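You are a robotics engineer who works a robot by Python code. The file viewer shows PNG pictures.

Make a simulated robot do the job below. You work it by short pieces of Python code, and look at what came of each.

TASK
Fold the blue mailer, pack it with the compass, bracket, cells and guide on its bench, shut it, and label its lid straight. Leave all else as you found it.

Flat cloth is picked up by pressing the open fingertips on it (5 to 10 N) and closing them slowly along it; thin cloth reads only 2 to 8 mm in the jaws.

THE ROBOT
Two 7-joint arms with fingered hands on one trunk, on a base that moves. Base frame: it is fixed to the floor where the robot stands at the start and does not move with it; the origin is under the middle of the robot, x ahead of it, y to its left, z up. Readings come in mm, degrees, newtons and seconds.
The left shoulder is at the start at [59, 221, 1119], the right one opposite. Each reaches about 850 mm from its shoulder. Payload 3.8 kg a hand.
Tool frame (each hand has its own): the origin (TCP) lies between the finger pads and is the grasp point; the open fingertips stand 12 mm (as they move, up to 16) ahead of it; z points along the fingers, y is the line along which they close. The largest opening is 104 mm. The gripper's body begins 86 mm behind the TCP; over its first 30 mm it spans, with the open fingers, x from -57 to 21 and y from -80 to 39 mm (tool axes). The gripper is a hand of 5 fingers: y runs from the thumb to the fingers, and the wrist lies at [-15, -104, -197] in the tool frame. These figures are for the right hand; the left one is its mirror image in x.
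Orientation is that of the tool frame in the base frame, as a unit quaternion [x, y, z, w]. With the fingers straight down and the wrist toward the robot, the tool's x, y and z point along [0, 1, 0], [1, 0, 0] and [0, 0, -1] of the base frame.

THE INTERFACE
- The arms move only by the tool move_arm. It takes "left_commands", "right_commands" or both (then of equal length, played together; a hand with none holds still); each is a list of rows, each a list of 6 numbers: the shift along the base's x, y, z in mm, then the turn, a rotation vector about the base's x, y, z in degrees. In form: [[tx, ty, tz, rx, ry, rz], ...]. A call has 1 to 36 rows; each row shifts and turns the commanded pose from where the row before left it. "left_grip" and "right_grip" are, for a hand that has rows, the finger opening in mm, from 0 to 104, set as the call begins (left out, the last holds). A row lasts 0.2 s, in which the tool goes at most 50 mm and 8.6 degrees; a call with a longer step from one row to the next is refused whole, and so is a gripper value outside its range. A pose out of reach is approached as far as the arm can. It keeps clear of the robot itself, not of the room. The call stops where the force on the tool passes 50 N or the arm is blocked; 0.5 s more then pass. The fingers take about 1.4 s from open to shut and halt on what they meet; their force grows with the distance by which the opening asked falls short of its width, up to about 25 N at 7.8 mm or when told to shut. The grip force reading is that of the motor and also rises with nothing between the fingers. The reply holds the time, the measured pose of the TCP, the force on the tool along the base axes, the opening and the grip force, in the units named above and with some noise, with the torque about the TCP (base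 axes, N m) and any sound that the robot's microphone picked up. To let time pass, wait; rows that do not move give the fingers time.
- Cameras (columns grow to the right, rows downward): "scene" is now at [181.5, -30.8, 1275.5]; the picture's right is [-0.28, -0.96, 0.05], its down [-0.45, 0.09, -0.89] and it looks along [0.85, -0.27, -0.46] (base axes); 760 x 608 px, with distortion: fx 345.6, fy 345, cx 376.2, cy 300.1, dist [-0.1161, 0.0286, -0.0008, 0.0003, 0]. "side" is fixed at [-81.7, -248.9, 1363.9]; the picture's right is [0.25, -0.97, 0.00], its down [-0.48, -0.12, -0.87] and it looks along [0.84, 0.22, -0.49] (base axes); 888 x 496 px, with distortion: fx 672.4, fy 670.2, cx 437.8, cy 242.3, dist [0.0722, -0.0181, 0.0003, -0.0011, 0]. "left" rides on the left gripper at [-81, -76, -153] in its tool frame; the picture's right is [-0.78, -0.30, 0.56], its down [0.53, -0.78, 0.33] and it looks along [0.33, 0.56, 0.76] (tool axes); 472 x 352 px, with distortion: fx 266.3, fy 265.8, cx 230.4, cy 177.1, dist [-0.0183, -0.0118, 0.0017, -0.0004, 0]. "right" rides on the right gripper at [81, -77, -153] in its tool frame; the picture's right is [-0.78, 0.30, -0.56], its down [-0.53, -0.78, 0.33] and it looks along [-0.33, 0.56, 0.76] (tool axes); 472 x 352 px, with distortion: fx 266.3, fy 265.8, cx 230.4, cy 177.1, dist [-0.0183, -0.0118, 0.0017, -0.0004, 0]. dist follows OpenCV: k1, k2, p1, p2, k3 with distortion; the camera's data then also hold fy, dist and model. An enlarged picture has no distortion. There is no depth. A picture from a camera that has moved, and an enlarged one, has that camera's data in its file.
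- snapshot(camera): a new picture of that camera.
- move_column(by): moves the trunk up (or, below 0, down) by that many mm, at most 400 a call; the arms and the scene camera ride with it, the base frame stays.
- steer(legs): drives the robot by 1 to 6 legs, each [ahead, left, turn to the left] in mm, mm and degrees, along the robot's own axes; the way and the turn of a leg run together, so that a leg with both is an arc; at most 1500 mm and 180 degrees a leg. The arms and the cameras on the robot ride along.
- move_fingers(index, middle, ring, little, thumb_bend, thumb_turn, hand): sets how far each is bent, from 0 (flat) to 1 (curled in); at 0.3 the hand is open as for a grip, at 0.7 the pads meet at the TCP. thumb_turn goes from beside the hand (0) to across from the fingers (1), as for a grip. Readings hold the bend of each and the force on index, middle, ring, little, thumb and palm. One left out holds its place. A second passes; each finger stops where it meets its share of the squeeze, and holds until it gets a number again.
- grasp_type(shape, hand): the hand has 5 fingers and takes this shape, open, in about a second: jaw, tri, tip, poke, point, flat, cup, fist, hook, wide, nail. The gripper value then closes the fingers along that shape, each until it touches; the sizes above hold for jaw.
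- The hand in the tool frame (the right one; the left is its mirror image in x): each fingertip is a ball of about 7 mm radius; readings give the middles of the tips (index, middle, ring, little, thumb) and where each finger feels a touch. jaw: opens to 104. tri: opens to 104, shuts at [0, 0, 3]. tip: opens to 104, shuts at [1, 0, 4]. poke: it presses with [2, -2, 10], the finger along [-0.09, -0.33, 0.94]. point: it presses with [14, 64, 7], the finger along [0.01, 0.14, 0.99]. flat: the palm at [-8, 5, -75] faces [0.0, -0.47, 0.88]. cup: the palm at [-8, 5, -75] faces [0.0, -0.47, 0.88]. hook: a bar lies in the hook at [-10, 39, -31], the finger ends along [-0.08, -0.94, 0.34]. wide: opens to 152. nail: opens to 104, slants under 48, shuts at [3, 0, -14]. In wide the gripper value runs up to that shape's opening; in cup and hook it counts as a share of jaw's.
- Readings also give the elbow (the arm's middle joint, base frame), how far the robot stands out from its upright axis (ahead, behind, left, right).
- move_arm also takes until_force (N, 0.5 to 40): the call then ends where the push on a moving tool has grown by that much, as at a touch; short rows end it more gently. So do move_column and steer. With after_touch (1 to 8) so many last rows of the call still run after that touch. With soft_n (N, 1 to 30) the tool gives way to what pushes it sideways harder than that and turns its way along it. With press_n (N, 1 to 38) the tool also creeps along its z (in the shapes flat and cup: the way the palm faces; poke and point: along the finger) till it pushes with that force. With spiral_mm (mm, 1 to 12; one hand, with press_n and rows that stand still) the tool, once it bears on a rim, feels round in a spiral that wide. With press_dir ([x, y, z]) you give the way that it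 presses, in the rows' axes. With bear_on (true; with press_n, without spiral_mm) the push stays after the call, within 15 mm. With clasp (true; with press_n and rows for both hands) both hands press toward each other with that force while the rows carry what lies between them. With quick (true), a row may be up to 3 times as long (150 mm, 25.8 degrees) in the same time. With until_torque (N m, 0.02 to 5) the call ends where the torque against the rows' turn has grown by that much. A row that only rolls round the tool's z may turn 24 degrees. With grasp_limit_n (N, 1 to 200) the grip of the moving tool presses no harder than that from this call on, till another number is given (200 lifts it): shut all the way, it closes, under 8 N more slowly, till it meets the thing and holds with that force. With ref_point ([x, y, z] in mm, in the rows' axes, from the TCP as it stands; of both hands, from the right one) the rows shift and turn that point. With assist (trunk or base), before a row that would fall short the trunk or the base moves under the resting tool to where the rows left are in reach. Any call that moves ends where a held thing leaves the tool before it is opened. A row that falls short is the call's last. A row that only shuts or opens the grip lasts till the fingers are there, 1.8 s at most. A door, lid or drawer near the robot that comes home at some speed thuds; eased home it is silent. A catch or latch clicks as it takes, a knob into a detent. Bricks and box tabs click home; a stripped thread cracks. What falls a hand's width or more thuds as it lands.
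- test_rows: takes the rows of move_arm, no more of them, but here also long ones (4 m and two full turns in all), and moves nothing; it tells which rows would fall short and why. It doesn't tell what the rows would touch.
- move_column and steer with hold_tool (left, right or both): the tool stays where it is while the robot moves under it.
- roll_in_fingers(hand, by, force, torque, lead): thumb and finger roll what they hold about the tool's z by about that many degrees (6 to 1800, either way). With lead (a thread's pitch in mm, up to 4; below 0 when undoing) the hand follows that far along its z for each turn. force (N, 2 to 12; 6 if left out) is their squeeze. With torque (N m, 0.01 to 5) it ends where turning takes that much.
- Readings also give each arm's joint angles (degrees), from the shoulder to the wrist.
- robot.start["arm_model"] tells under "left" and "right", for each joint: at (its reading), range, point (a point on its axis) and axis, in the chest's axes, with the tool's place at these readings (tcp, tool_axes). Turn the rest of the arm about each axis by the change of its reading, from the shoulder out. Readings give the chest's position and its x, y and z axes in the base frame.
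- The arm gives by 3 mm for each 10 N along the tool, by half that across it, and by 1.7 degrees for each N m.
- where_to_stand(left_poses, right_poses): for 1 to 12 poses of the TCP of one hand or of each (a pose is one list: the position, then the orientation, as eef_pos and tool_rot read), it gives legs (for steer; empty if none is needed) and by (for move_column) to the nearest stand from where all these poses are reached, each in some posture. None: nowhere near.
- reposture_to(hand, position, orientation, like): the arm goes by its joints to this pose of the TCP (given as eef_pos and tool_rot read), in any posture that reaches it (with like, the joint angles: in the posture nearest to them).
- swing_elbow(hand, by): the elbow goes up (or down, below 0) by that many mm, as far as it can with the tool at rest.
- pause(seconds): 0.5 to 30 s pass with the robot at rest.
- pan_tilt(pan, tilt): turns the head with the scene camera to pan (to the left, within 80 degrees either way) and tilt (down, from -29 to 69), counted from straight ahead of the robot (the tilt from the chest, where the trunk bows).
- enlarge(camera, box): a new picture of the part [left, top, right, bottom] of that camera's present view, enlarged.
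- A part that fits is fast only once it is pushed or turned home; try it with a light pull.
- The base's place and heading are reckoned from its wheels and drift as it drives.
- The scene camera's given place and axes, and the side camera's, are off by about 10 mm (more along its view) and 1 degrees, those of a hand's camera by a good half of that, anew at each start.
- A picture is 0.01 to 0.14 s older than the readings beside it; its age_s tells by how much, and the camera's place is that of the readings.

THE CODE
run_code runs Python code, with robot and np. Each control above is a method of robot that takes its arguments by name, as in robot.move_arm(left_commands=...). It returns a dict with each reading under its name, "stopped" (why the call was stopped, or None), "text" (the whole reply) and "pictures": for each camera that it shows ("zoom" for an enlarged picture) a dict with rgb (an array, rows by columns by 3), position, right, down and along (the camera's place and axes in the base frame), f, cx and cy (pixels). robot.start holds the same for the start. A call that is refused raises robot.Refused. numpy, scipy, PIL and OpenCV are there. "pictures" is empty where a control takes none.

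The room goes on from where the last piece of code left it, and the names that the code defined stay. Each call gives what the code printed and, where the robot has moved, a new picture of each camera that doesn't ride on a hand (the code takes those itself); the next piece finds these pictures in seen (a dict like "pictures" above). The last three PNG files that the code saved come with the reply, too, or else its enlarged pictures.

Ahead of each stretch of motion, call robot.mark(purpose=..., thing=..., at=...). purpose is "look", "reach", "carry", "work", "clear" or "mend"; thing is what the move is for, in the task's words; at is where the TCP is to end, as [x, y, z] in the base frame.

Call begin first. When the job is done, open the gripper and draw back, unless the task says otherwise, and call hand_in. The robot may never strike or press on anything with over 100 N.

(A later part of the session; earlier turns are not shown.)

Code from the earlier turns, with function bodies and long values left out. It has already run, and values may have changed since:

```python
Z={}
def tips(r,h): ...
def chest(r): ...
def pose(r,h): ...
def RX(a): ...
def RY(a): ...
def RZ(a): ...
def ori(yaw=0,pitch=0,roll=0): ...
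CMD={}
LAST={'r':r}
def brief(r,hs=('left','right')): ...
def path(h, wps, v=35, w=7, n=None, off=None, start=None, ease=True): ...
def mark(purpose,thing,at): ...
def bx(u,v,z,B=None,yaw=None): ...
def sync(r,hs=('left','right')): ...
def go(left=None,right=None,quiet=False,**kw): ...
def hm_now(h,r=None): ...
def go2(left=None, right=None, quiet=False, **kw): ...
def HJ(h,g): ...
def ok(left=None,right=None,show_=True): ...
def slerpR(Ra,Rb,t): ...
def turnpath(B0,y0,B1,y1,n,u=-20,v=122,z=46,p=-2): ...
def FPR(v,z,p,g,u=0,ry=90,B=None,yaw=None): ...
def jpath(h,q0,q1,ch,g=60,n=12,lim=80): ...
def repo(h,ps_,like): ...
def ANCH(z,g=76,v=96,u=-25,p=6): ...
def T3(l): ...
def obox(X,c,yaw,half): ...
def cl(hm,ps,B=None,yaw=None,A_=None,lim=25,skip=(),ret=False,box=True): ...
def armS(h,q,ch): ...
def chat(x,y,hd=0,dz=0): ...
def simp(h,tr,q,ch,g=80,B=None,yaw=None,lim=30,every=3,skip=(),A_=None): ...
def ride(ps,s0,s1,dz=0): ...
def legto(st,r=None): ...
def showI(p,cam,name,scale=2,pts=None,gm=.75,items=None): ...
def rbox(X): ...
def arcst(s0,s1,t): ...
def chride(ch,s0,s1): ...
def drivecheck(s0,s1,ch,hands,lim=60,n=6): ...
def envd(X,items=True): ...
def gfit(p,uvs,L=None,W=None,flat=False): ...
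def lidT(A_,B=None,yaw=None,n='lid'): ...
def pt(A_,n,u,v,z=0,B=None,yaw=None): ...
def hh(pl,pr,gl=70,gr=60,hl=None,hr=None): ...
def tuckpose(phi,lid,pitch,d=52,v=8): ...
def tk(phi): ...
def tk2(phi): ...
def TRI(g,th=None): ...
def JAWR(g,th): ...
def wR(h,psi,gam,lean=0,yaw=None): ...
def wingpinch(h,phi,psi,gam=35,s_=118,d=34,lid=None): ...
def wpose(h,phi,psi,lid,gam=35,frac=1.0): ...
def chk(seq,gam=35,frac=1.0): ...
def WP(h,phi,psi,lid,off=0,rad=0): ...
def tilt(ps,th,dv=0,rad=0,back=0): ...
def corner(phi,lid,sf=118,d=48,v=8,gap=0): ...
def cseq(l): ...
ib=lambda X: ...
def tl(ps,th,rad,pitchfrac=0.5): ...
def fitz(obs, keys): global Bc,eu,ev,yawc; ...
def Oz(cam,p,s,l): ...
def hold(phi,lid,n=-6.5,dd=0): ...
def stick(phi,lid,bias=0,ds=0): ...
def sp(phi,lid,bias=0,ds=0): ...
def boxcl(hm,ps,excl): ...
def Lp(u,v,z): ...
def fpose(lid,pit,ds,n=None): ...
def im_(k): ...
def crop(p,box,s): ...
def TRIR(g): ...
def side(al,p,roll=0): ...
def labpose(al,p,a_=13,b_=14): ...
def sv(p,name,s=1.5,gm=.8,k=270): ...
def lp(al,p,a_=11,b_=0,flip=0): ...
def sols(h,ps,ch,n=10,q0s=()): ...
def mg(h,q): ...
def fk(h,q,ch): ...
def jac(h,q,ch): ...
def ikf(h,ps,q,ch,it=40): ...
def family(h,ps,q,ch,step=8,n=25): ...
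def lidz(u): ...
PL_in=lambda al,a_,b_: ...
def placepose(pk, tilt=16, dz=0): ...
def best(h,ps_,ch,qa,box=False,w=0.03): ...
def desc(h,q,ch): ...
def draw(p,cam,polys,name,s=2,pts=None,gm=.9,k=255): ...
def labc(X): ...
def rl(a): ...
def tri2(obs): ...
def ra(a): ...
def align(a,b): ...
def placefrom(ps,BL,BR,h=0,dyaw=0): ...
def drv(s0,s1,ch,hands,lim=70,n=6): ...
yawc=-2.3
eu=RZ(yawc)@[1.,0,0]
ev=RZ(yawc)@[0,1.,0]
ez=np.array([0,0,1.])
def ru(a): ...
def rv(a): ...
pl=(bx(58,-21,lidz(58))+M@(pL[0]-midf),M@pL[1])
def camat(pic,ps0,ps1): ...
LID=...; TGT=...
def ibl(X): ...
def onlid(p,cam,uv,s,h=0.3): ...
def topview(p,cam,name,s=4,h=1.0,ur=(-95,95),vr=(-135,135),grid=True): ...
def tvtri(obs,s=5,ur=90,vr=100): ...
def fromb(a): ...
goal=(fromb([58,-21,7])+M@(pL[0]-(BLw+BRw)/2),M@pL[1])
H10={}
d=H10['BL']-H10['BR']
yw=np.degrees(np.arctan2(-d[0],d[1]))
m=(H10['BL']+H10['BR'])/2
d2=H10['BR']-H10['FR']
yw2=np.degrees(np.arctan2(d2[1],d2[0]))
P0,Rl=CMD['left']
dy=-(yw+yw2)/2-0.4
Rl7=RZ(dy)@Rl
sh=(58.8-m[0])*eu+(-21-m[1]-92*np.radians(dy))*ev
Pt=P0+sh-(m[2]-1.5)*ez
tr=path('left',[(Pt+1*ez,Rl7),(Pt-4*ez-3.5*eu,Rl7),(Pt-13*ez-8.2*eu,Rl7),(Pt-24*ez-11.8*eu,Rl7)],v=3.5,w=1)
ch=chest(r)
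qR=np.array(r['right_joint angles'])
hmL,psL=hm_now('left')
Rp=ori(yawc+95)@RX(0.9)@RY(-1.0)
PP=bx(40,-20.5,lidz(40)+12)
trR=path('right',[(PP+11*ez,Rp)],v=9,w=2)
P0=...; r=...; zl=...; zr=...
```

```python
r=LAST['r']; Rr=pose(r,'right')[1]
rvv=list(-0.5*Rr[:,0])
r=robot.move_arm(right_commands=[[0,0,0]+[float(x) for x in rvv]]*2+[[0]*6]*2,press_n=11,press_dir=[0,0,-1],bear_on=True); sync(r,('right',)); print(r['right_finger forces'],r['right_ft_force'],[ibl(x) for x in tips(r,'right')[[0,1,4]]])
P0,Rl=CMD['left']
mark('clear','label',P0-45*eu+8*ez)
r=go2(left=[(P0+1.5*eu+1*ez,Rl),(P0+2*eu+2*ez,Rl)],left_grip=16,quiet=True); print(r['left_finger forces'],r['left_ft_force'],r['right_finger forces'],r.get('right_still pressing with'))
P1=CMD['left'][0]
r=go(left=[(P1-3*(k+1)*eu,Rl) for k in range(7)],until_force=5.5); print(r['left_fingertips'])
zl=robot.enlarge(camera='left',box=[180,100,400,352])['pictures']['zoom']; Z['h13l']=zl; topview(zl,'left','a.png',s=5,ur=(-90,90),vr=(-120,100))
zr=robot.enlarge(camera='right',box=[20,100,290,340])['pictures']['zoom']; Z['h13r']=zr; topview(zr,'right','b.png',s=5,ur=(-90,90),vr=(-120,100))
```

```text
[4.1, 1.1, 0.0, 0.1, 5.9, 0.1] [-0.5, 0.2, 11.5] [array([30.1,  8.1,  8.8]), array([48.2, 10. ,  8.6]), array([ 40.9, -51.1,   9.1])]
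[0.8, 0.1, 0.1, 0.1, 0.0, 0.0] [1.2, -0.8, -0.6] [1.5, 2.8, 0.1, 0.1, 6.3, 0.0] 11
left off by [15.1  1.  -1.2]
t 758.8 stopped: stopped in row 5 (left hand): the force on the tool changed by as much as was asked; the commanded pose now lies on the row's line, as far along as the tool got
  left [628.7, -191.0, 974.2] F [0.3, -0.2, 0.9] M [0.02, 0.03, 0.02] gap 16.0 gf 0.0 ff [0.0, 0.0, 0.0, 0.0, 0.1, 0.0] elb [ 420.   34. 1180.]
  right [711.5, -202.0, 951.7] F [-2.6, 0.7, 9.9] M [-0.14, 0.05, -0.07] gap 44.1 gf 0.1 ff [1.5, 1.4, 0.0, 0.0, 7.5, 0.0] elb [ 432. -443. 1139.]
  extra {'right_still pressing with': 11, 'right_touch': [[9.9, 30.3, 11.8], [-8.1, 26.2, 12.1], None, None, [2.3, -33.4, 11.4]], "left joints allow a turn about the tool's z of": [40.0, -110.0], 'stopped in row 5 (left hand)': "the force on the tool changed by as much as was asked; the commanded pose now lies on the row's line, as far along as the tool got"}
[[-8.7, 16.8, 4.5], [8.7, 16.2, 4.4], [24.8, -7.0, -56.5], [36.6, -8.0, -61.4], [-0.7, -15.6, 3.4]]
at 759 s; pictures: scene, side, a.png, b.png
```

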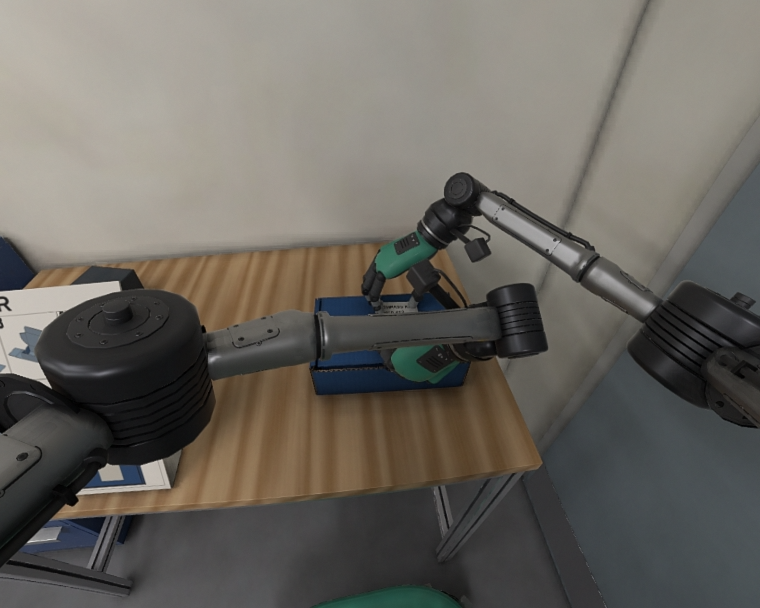

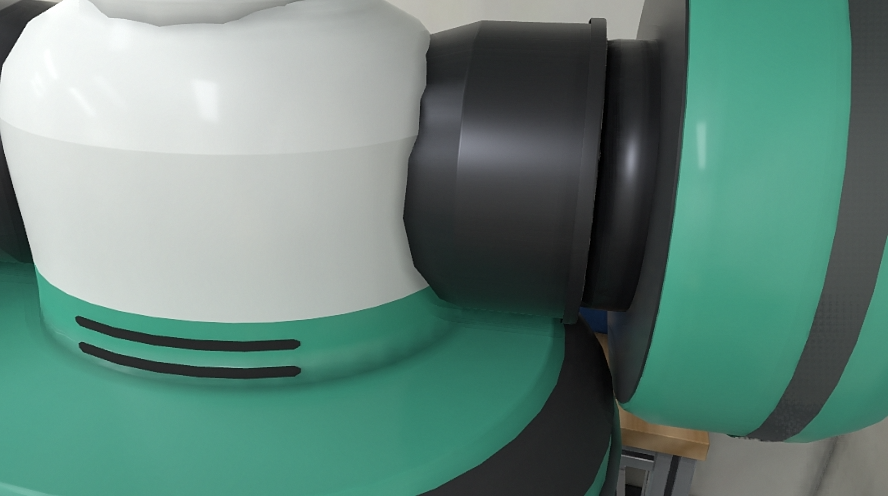

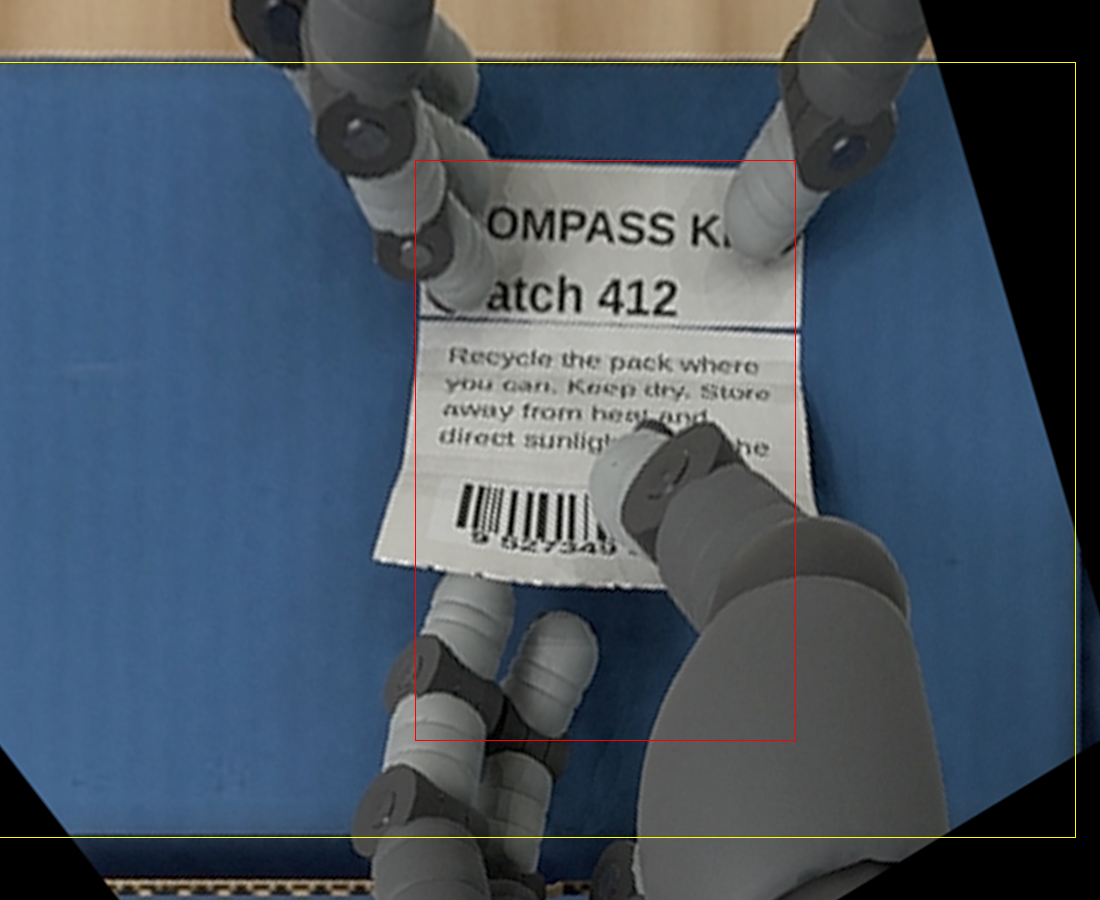

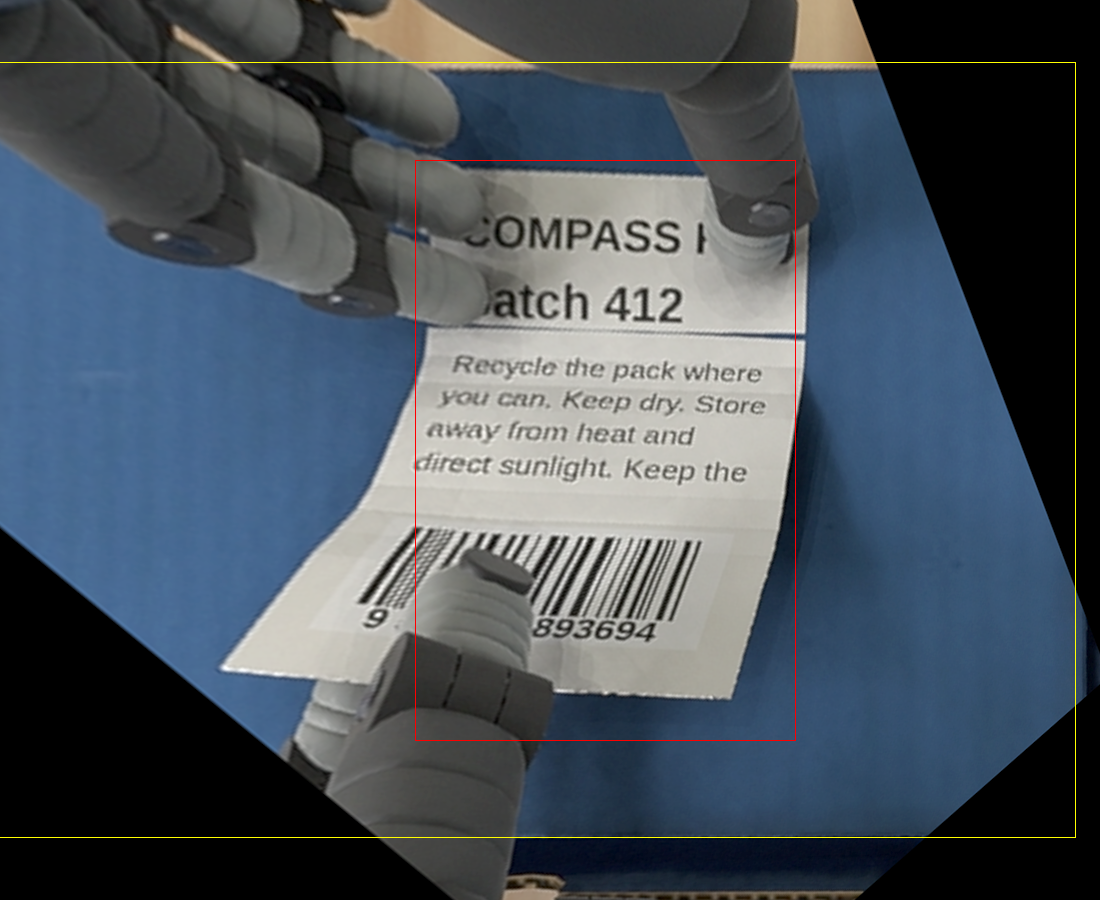

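```python
r=LAST['r']; ch=chest(r); qL=np.array(r['left_joint angles']); P0,Rl=CMD['left']; hmL=hm_now('left')[0]
parkL=(np.array([590,-20,1075.]),slerpR(Rl,RZ(-25)@pl[1],1.0))
mark('clear','label',parkL[0])
t1=path('left',[(P0-32*eu+2*ez,Rl)],v=7,ease=False)
t2=path('left',[(P0-58*eu+30*ez+15*ev,slerpR(Rl,parkL[1],.1)),(P0-62*eu+75*ez+85*ev,slerpR(Rl,parkL[1],.55)),parkL],v=22,w=5,start=t1[-1])
simp('left',t1+t2,qL,ch,hmL,lim=50,every=3)
print([hh(x,pose(r,'right'),hl=hmL,hr=HJ('right',44))[0] for x in t1+t2])
if ok(left=t1+t2):
    r=go2(left=t1,until_force=3,quiet=True); print(r['left_ft_force'],r['left_finger forces'],r['right_finger forces'],r['stopped'])
    zr=robot.enlarge(camera='right',box=[20,100,290,340])['pictures']['zoom']; Z['h14r']=zr; topview(zr,'right','b.png',s=5,ur=(-90,90),vr=(-120,100))
    zl=robot.snapshot(camera='left')['pictures']['left']; draw(zl,'left',[TGT,LID],'a.png',2.4)
```

```text
0 [ 622. -191.  975.] [  80.  -14.  -99.   72. -133.  105.   59.] 0 elb [ 419.   35. 1180.] front:middleM8 lid:middleM8 tuck:middleM8 | 
   3 [ 603. -190.  976.] [  80.  -13.  -99.   76. -133.  107.   61.] 0 elb [ 420.   40. 1178.] front:middleD8 lid:middleD14 tuck:middleD14 | 
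   6 [ 578. -181.  993.] [  81.  -10.  -97.   87. -132.  111.   64.] 0 elb [ 425.   60. 1183.] front:middleD32 lid:middleD40 tuck:middleD40 | 
   9 [ 570. -137. 1032.] [  86.    7.  -94.  109. -131.  108.   57.] 0 elb [ 434.  144. 1207.]  | 
   12 [ 572.  -84. 1057.] [  89.   27.  -92.  125. -130.   97.   42.] 0 elb [ 408.  243. 1227.]  | 
   15 [ 587.  -29. 1073.] [  90.   47.  -90.  131. -126.   80.   21.] 0 elb [ 348.  326. 1236.]  | 
   16 [ 590.  -20. 1075.] [  90.   50.  -89.  131. -125.   78.   17.] 0 elb [ 337.  336. 1237.]  | 
[56, 62, 67, 73, 79, 85, 93, 99, 105, 109, 116, 125, 135, 145, 155, 165, 170]
17 rows: every row is in reach
[-0.1, -0.4, 0.4] [0.1, 0.0, 0.0, 0.1, 0.0, 0.0] [1.4, 3.0, 0.0, 0.1, 5.6, 0.0] None
at 762 s; pictures: scene, side, b.png, a.png
```

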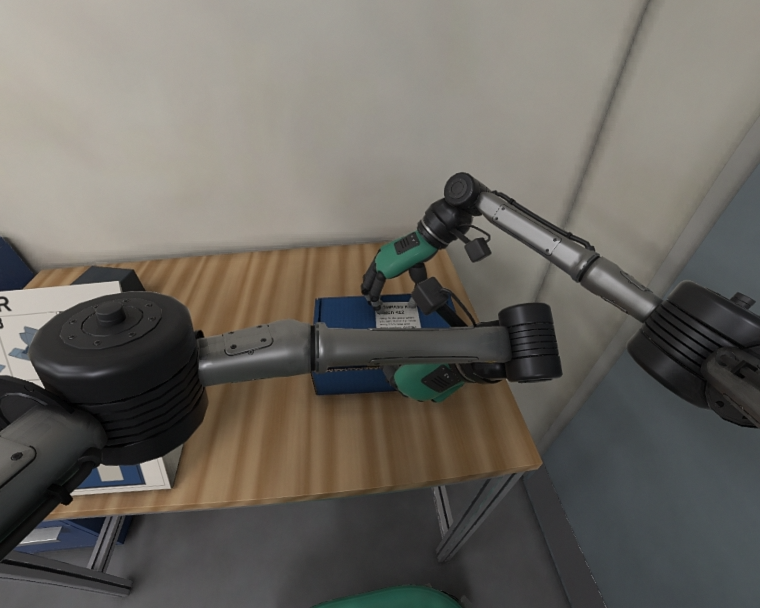

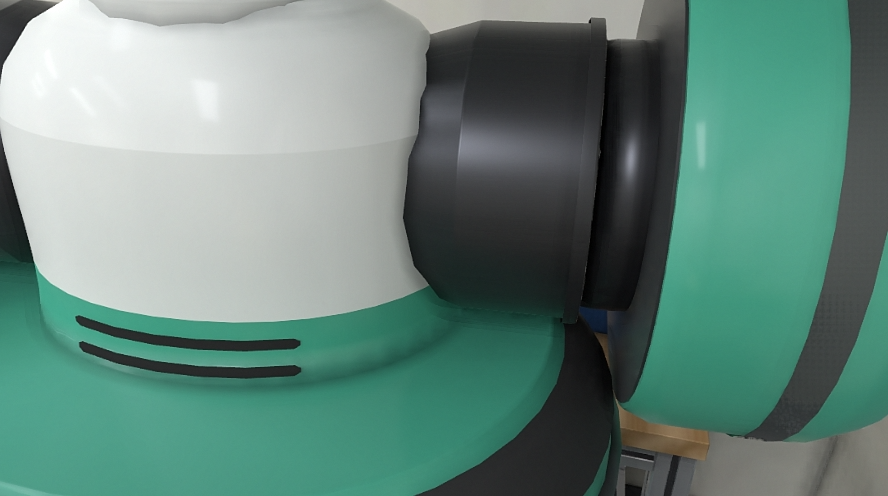

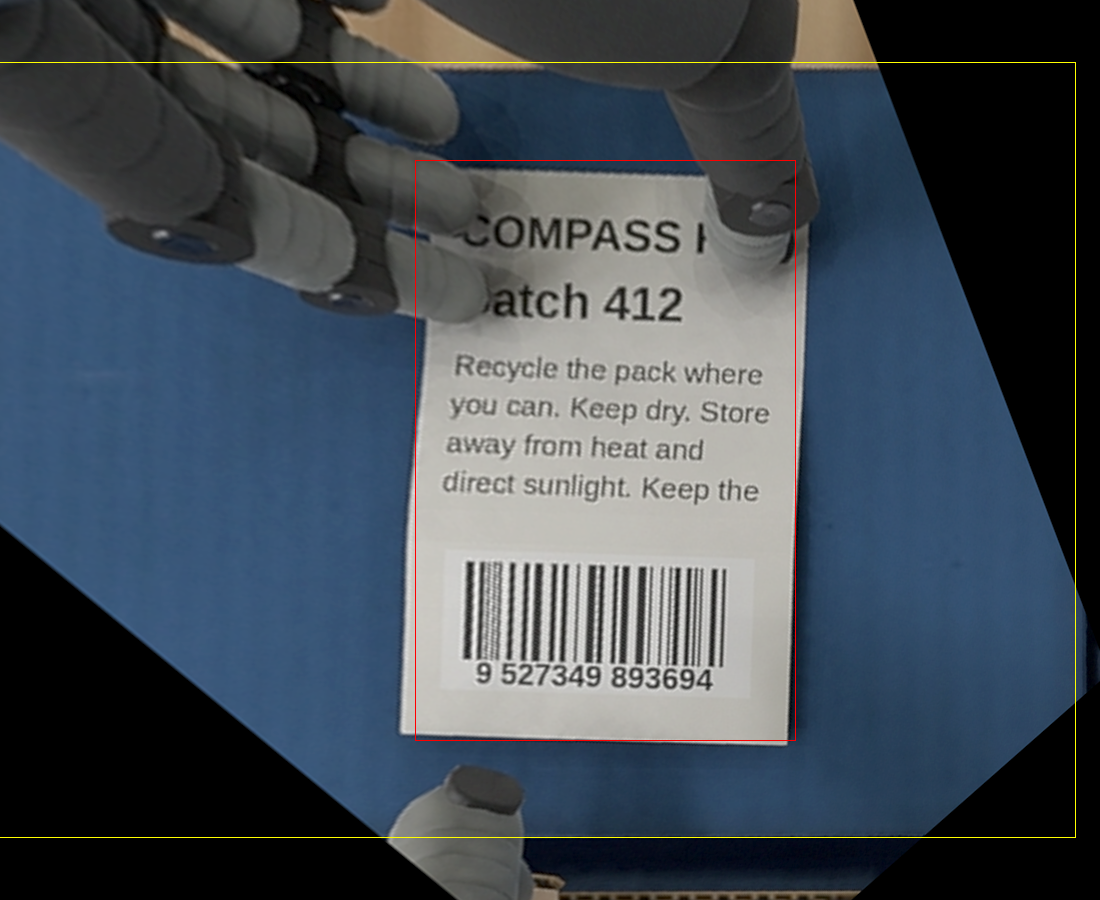

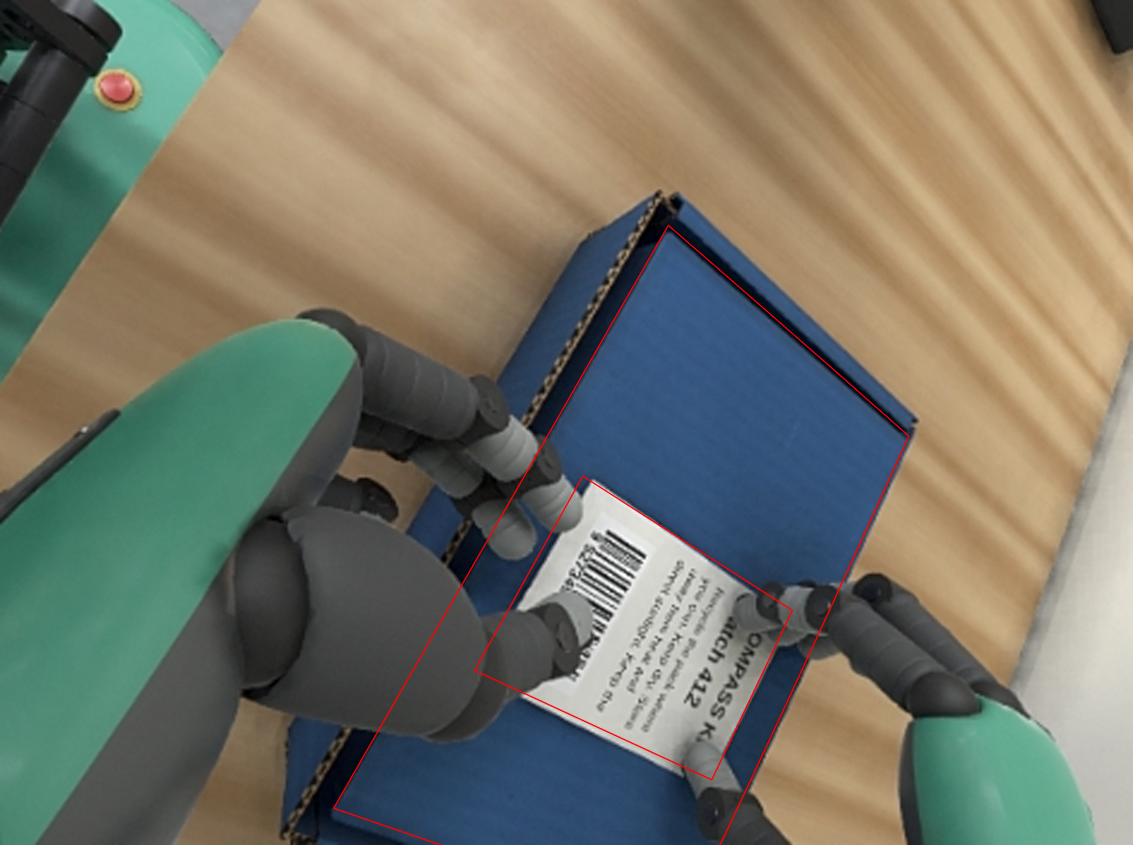

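```python
r=LAST['r']; ch=chest(r); qL=np.array(r['left_joint angles']); P0,Rl=CMD['left']; hmL=TRI(50)
parkL=(np.array([640,10,1100.]),RZ(-12)@pl[1])
t2=path('left',[(P0-12*eu+32*ez+22*ev,slerpR(Rl,parkL[1],.12)),(P0+5*eu+85*ez+105*ev,slerpR(Rl,parkL[1],.6)),parkL],v=26,w=5)
simp('left',t2,qL,ch,hmL,lim=70,every=2)
print([hh(x,pose(r,'right'),hl=hmL,hr=HJ('right',44))[0] for x in t2]); print(ok(left=t2))
```

```text
0 [ 593. -186.  987.] [  81.  -12.  -98.   81. -132.  109.   62.] 0 elb [ 423.   49. 1183.] front:middleD13 lid:middleD20 tuck:middleD20 | 
   2 [ 587. -159. 1019.] [  84.   -3.  -95.   95. -131.  111.   61.] 0 elb [ 433.   94. 1198.] front:middleD45 lid:middleD52 tuck:middleD52 | 
   4 [ 596. -121. 1045.] [  87.    9.  -93.  107. -130.  107.   54.] 0 elb [ 433.  156. 1215.] front:middleM68 | 
   6 [ 608.  -80. 1066.] [  89.   22.  -90.  115. -129.  101.   45.] 0 elb [ 419.  218. 1228.]  | 
   8 [ 622.  -39. 1084.] [  91.   34.  -88.  120. -127.   94.   35.] 0 elb [ 392.  272. 1237.]  | 
   10 [ 636.    0. 1097.] [  91.   43.  -86.  122. -124.   86.   24.] 0 elb [ 362.  312. 1241.]  | 
   11 [ 640.   10. 1100.] [  91.   46.  -86.  122. -123.   85.   21.] 0 elb [ 354.  320. 1242.]  | 
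[78, 80, 83, 83, 87, 95, 106, 121, 136, 153, 169, 177]
12 rows: every row is in reach
True
at 762 s; pictures: scene, side
```

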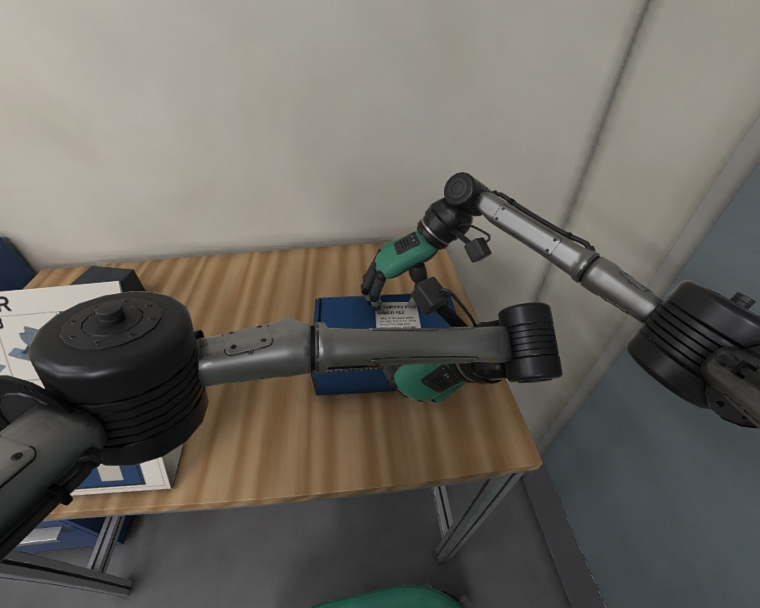

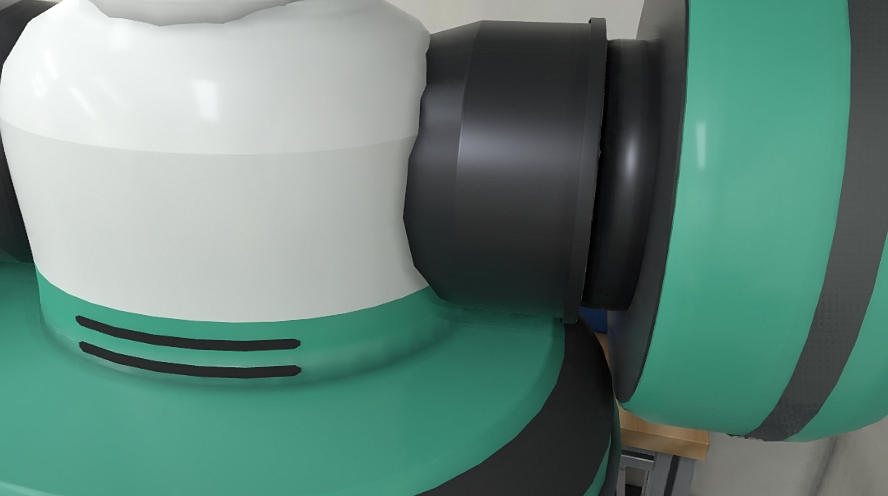

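```python
mark('clear','label',parkL[0])
r=go2(left=t2,left_grip=44,quiet=True); print(r['left_eef_pos'],r['left_joint angles'],r['right_finger forces'],r['stopped'])
def wipe(du,dv,n,F=8,bear=True):
    d=du*eu+dv*ev+du*2.5/77*ez
    r=robot.move_arm(right_commands=[[float(x) for x in d/n]+[0,0,0]]*n,press_n=F,press_dir=[0,0,-1],**({'bear_on':True} if bear else {})); sync(r,('right',))
    print(r['clock'],r['stopped'],r['right_ft_force'],r['right_finger forces'],[ibl(x) for x in tips(r,'right')[[0,1,4]]]); return r
mark('work','label',bx(-54,-18,lidz(-54)+12))
r=wipe(-32,1,6)
zs=robot.enlarge(camera='scene',box=[300,270,484,410])['pictures']['zoom']; topview(zs,'scene','a.png')
zr=robot.snapshot(camera='right')['pictures']['right']; draw(zr,'right',[TGT,LID],'b.png',2.4)
```

```text
[638.5, 11.3, 1100.3] [97.8, 46.1, -91.9, 122.6, -121.1, 82.0, 24.0] [4.2, 2.4, 0.0, 0.0, 4.0, 0.1] None
766.2 None [2.1, -0.2, 7.1] [0.8, 1.0, 0.0, 0.1, 5.2, 0.0] [array([-0.5,  9.6,  8.3]), array([16.3, 11.3,  9.1]), array([  9.7, -48.8,   9.7])]
at 766 s; pictures: scene, side, a.png, b.png
```

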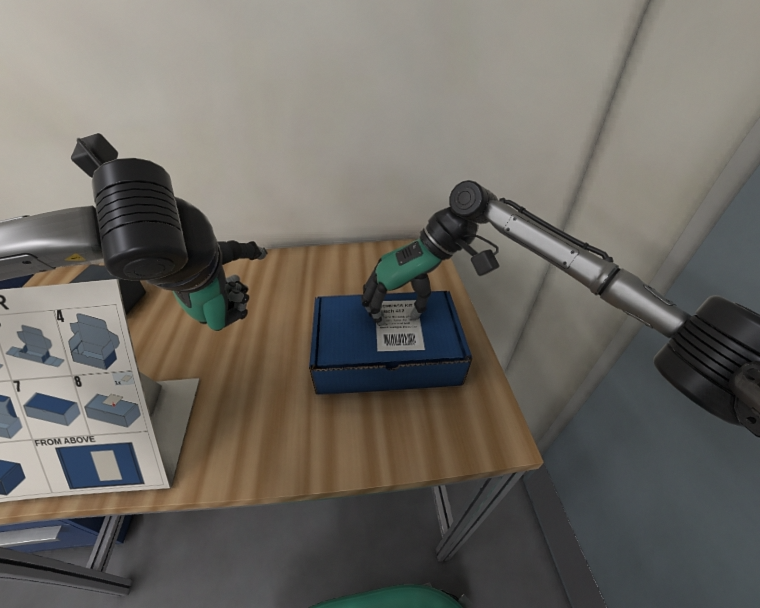

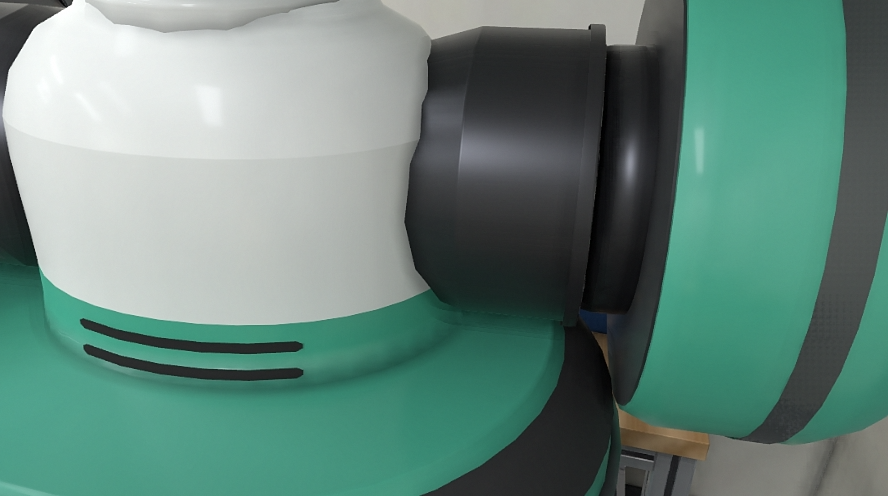

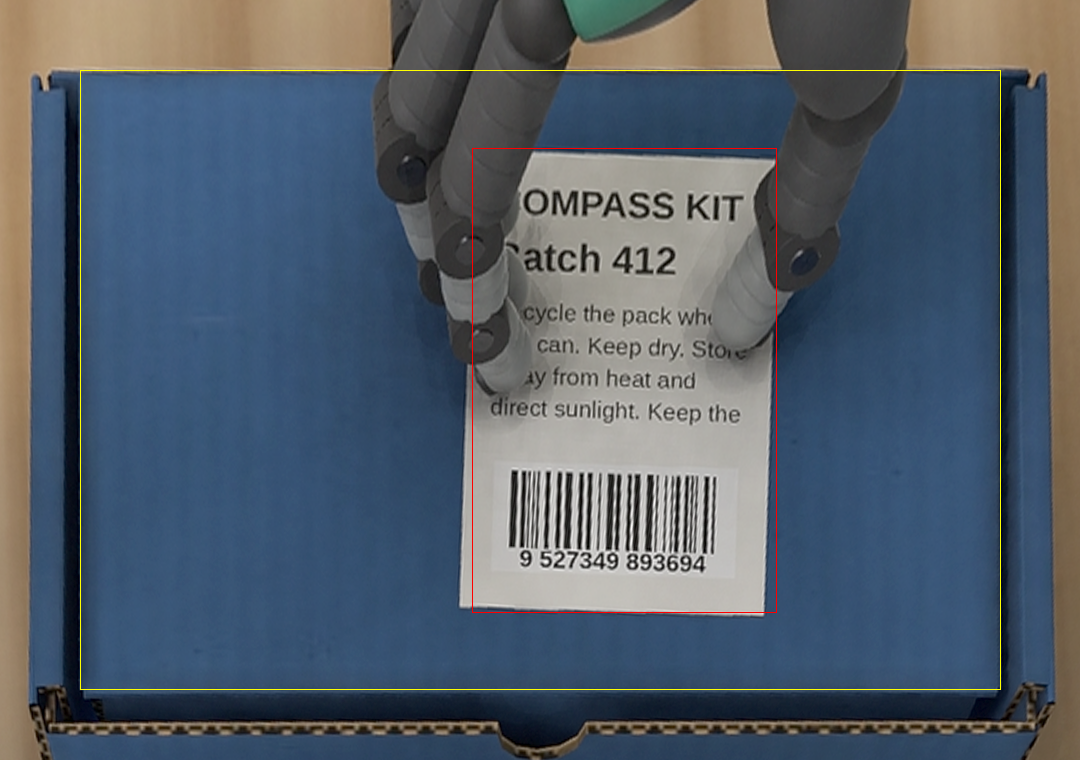

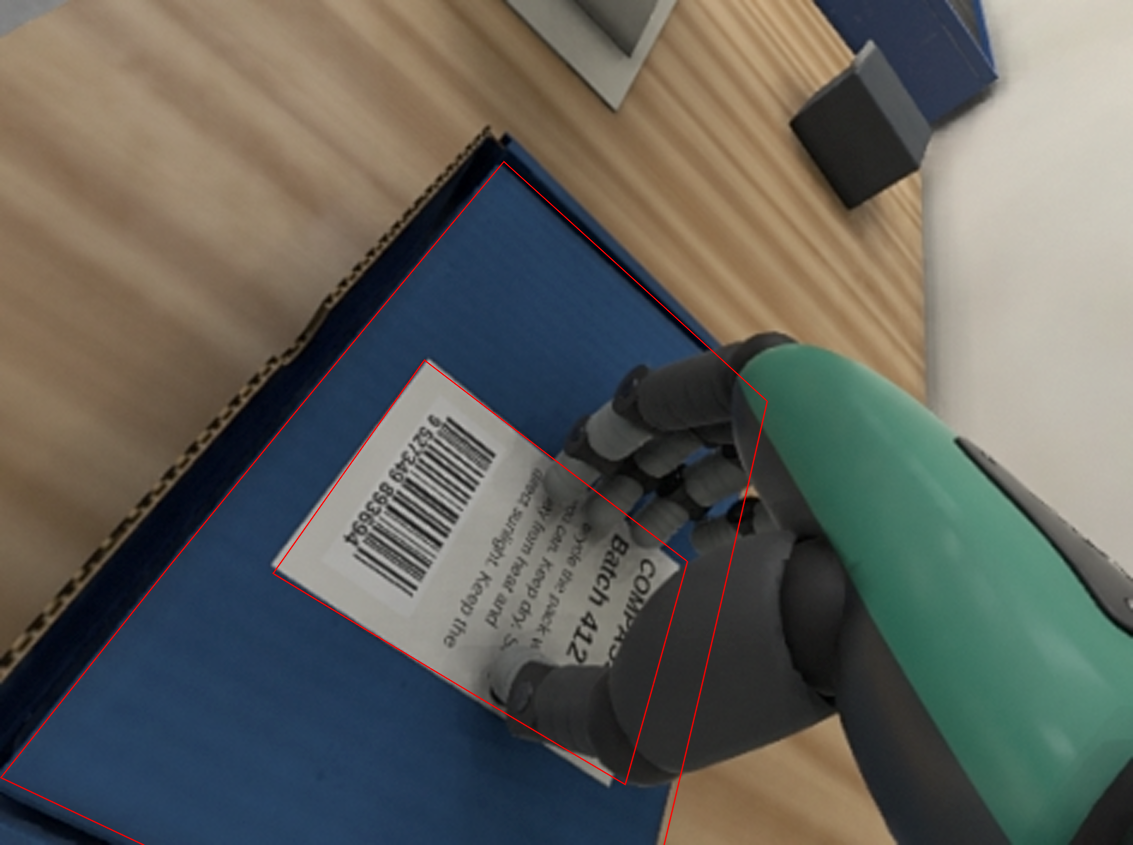

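```python
def wipe(du,dv,n,F=8,bear=True,roll=0):
    d=du*eu+dv*ev+du*2.5/77*ez; ax=pose(LAST['r'],'right')[1][:,0]
    rw=[[float(x) for x in d/n]+[float(x) for x in (ax*roll/2 if k<2 else ax*0)] for k in range(n)]
    r=robot.move_arm(right_commands=rw,press_n=F,press_dir=[0,0,-1],**({'bear_on':True} if bear else {})); sync(r,('right',))
    print(r['clock'],r['stopped'],r['right_ft_force'],r['right_finger forces'],[ibl(x) for x in tips(r,'right')[[0,1,4]]]); return r
r=wipe(-59,1.7,10,F=9,roll=0.35)
zs=robot.enlarge(camera='scene',box=[300,270,484,410])['pictures']['zoom']; topview(zs,'scene','a.png')
zr=robot.snapshot(camera='right')['pictures']['right']; draw(zr,'right',[TGT,LID],'b.png',2.4)
print(r['right_joint angles'],hh(pose(r,'left'),pose(r,'right'),hl=TRI(44),hr=HJ('right',44)))
```

```text
768.7 None [3.4, 0.3, 10.0] [1.1, 1.0, 0.0, 0.0, 7.1, 0.0] [array([-59.1,  11.1,   7.3]), array([-42.3,  12.9,   8. ]), array([-47.8, -47.4,   8.5])]
[55.5, 46.0, -56.1, 94.0, 92.7, -71.4, -52.4] (161, np.str_('thumbD'), np.str_('middleP'))
at 769 s; pictures: scene, side, a.png, b.png
```

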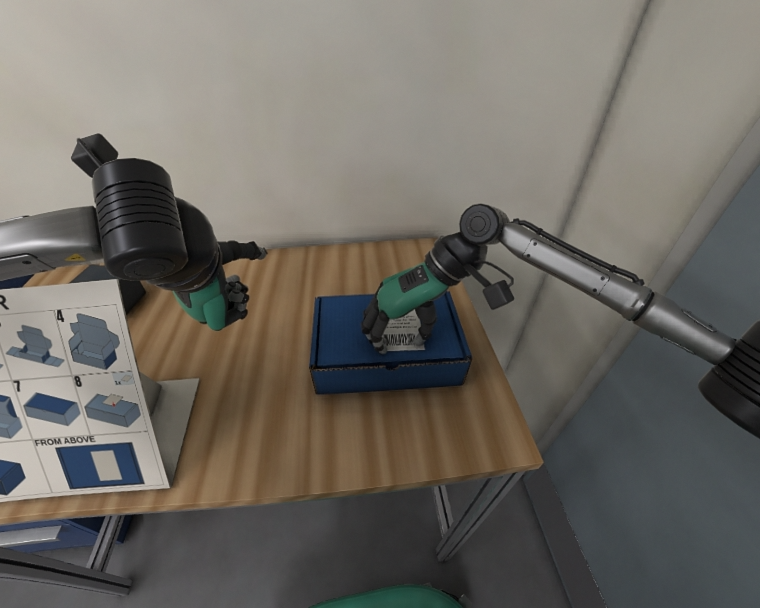

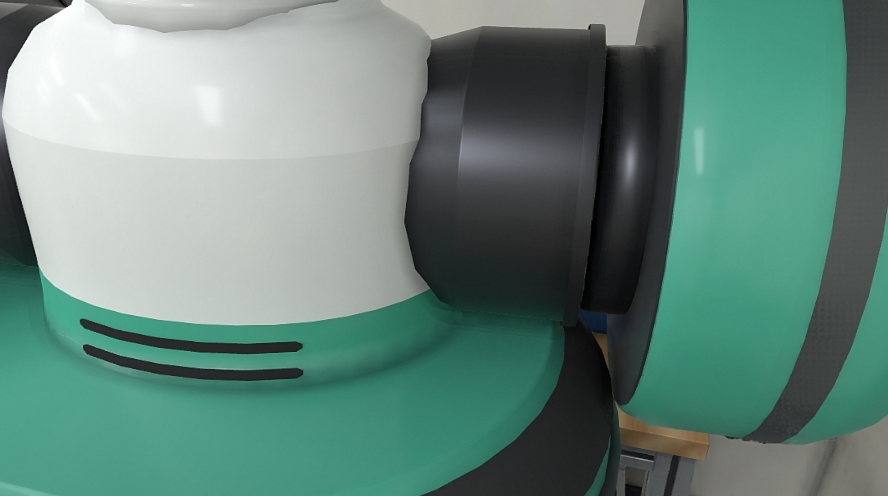

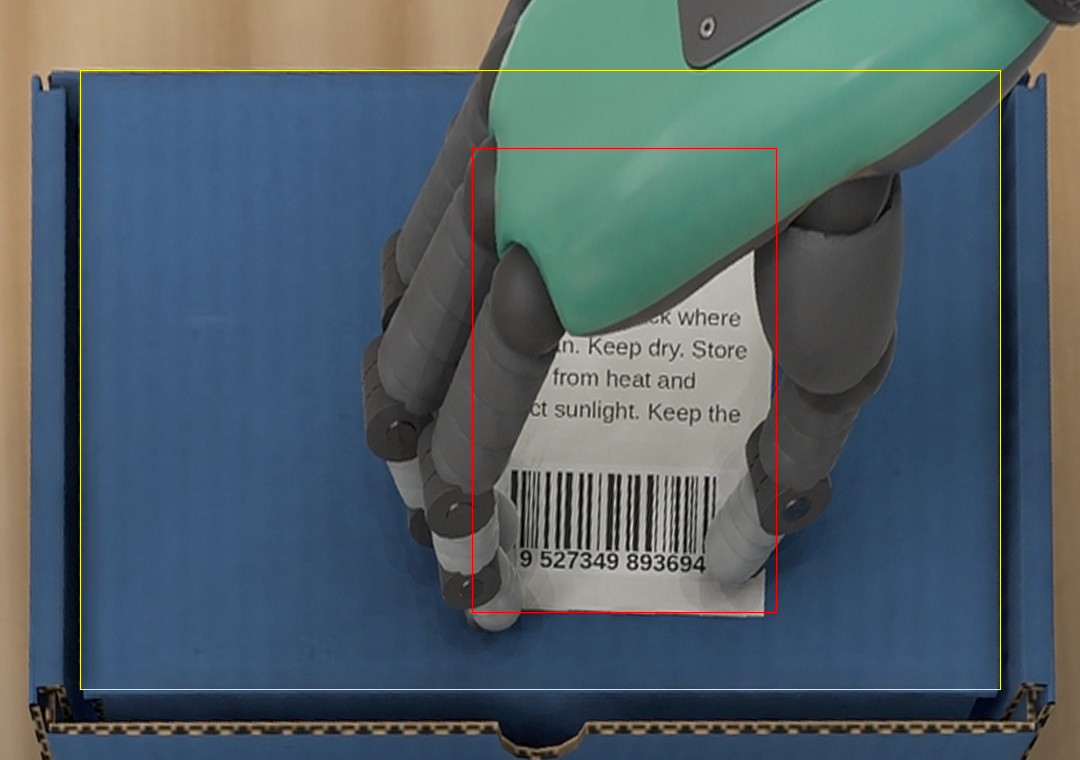

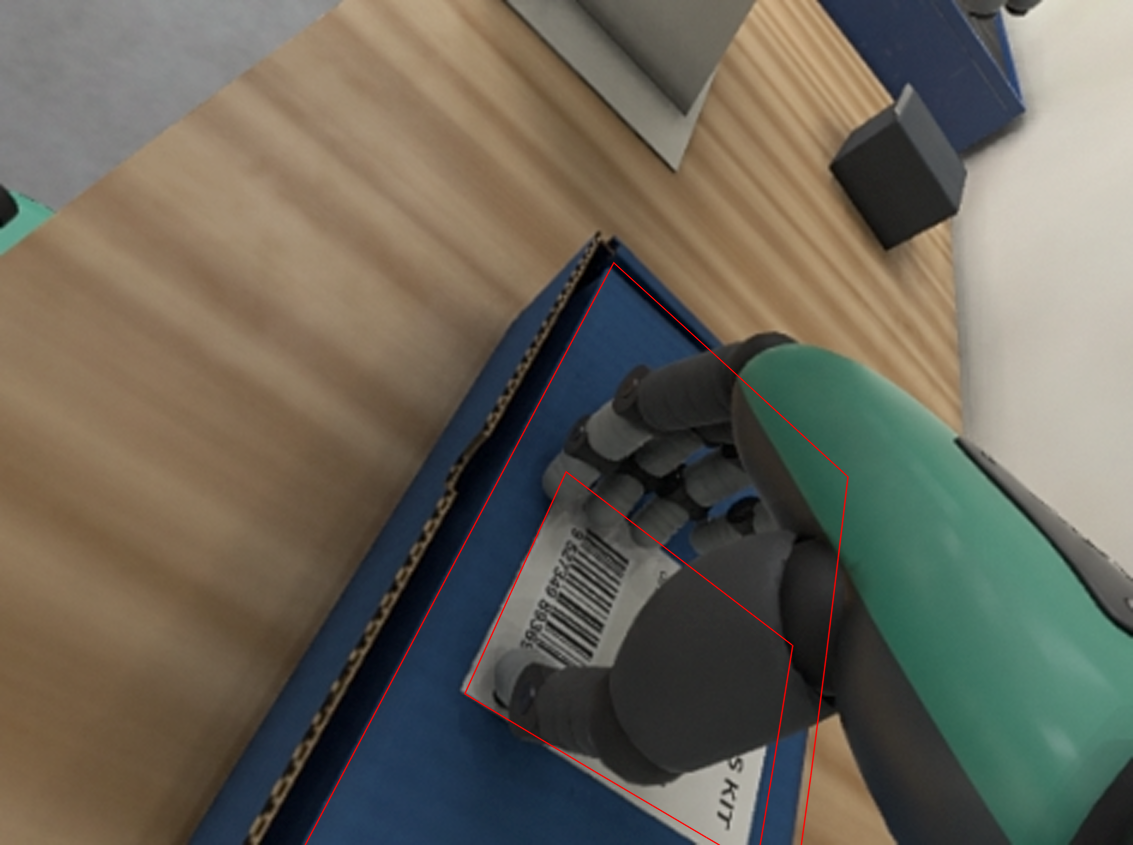

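```python
def rub(segs,F=8):
    rw=[]
    for du,dv,n in segs:
        d=du*eu+dv*ev+du*2.5/77*ez; rw+=[[float(x) for x in d/n]+[0,0,0]]*n
    t=robot.test_rows(right_commands=rw)['text']; print(len(rw),t.split('\n')[0])
    if not t.startswith('every row'): return None
    r=robot.move_arm(right_commands=rw,press_n=F,press_dir=[0,0,-1],bear_on=True); sync(r,('right',))
    print(r['clock'],r['stopped'],r['right_ft_force'],r['right_finger forces'],[ibl(x) for x in tips(r,'right')[[0,1,4]]]); return r
mark('work','label',bx(52,-20,lidz(52)+12))
r=rub([(0,21.5,3),(102,-3,11),(0,21.5,3),(-102,3,11)])
zs=robot.enlarge(camera='scene',box=[300,270,484,410])['pictures']['zoom']; topview(zs,'scene','a.png')
```

```text
28 every row is in reach
774.9 None [3.2, 0.0, 8.5] [0.0, 1.9, 0.0, 0.0, 6.8, 0.0] [array([-59.4,  54.6,   8.2]), array([-42.6,  56.3,   8.9]), array([-47.3,  -4. ,   9.1])]
at 775 s; pictures: scene, side, a.png
```

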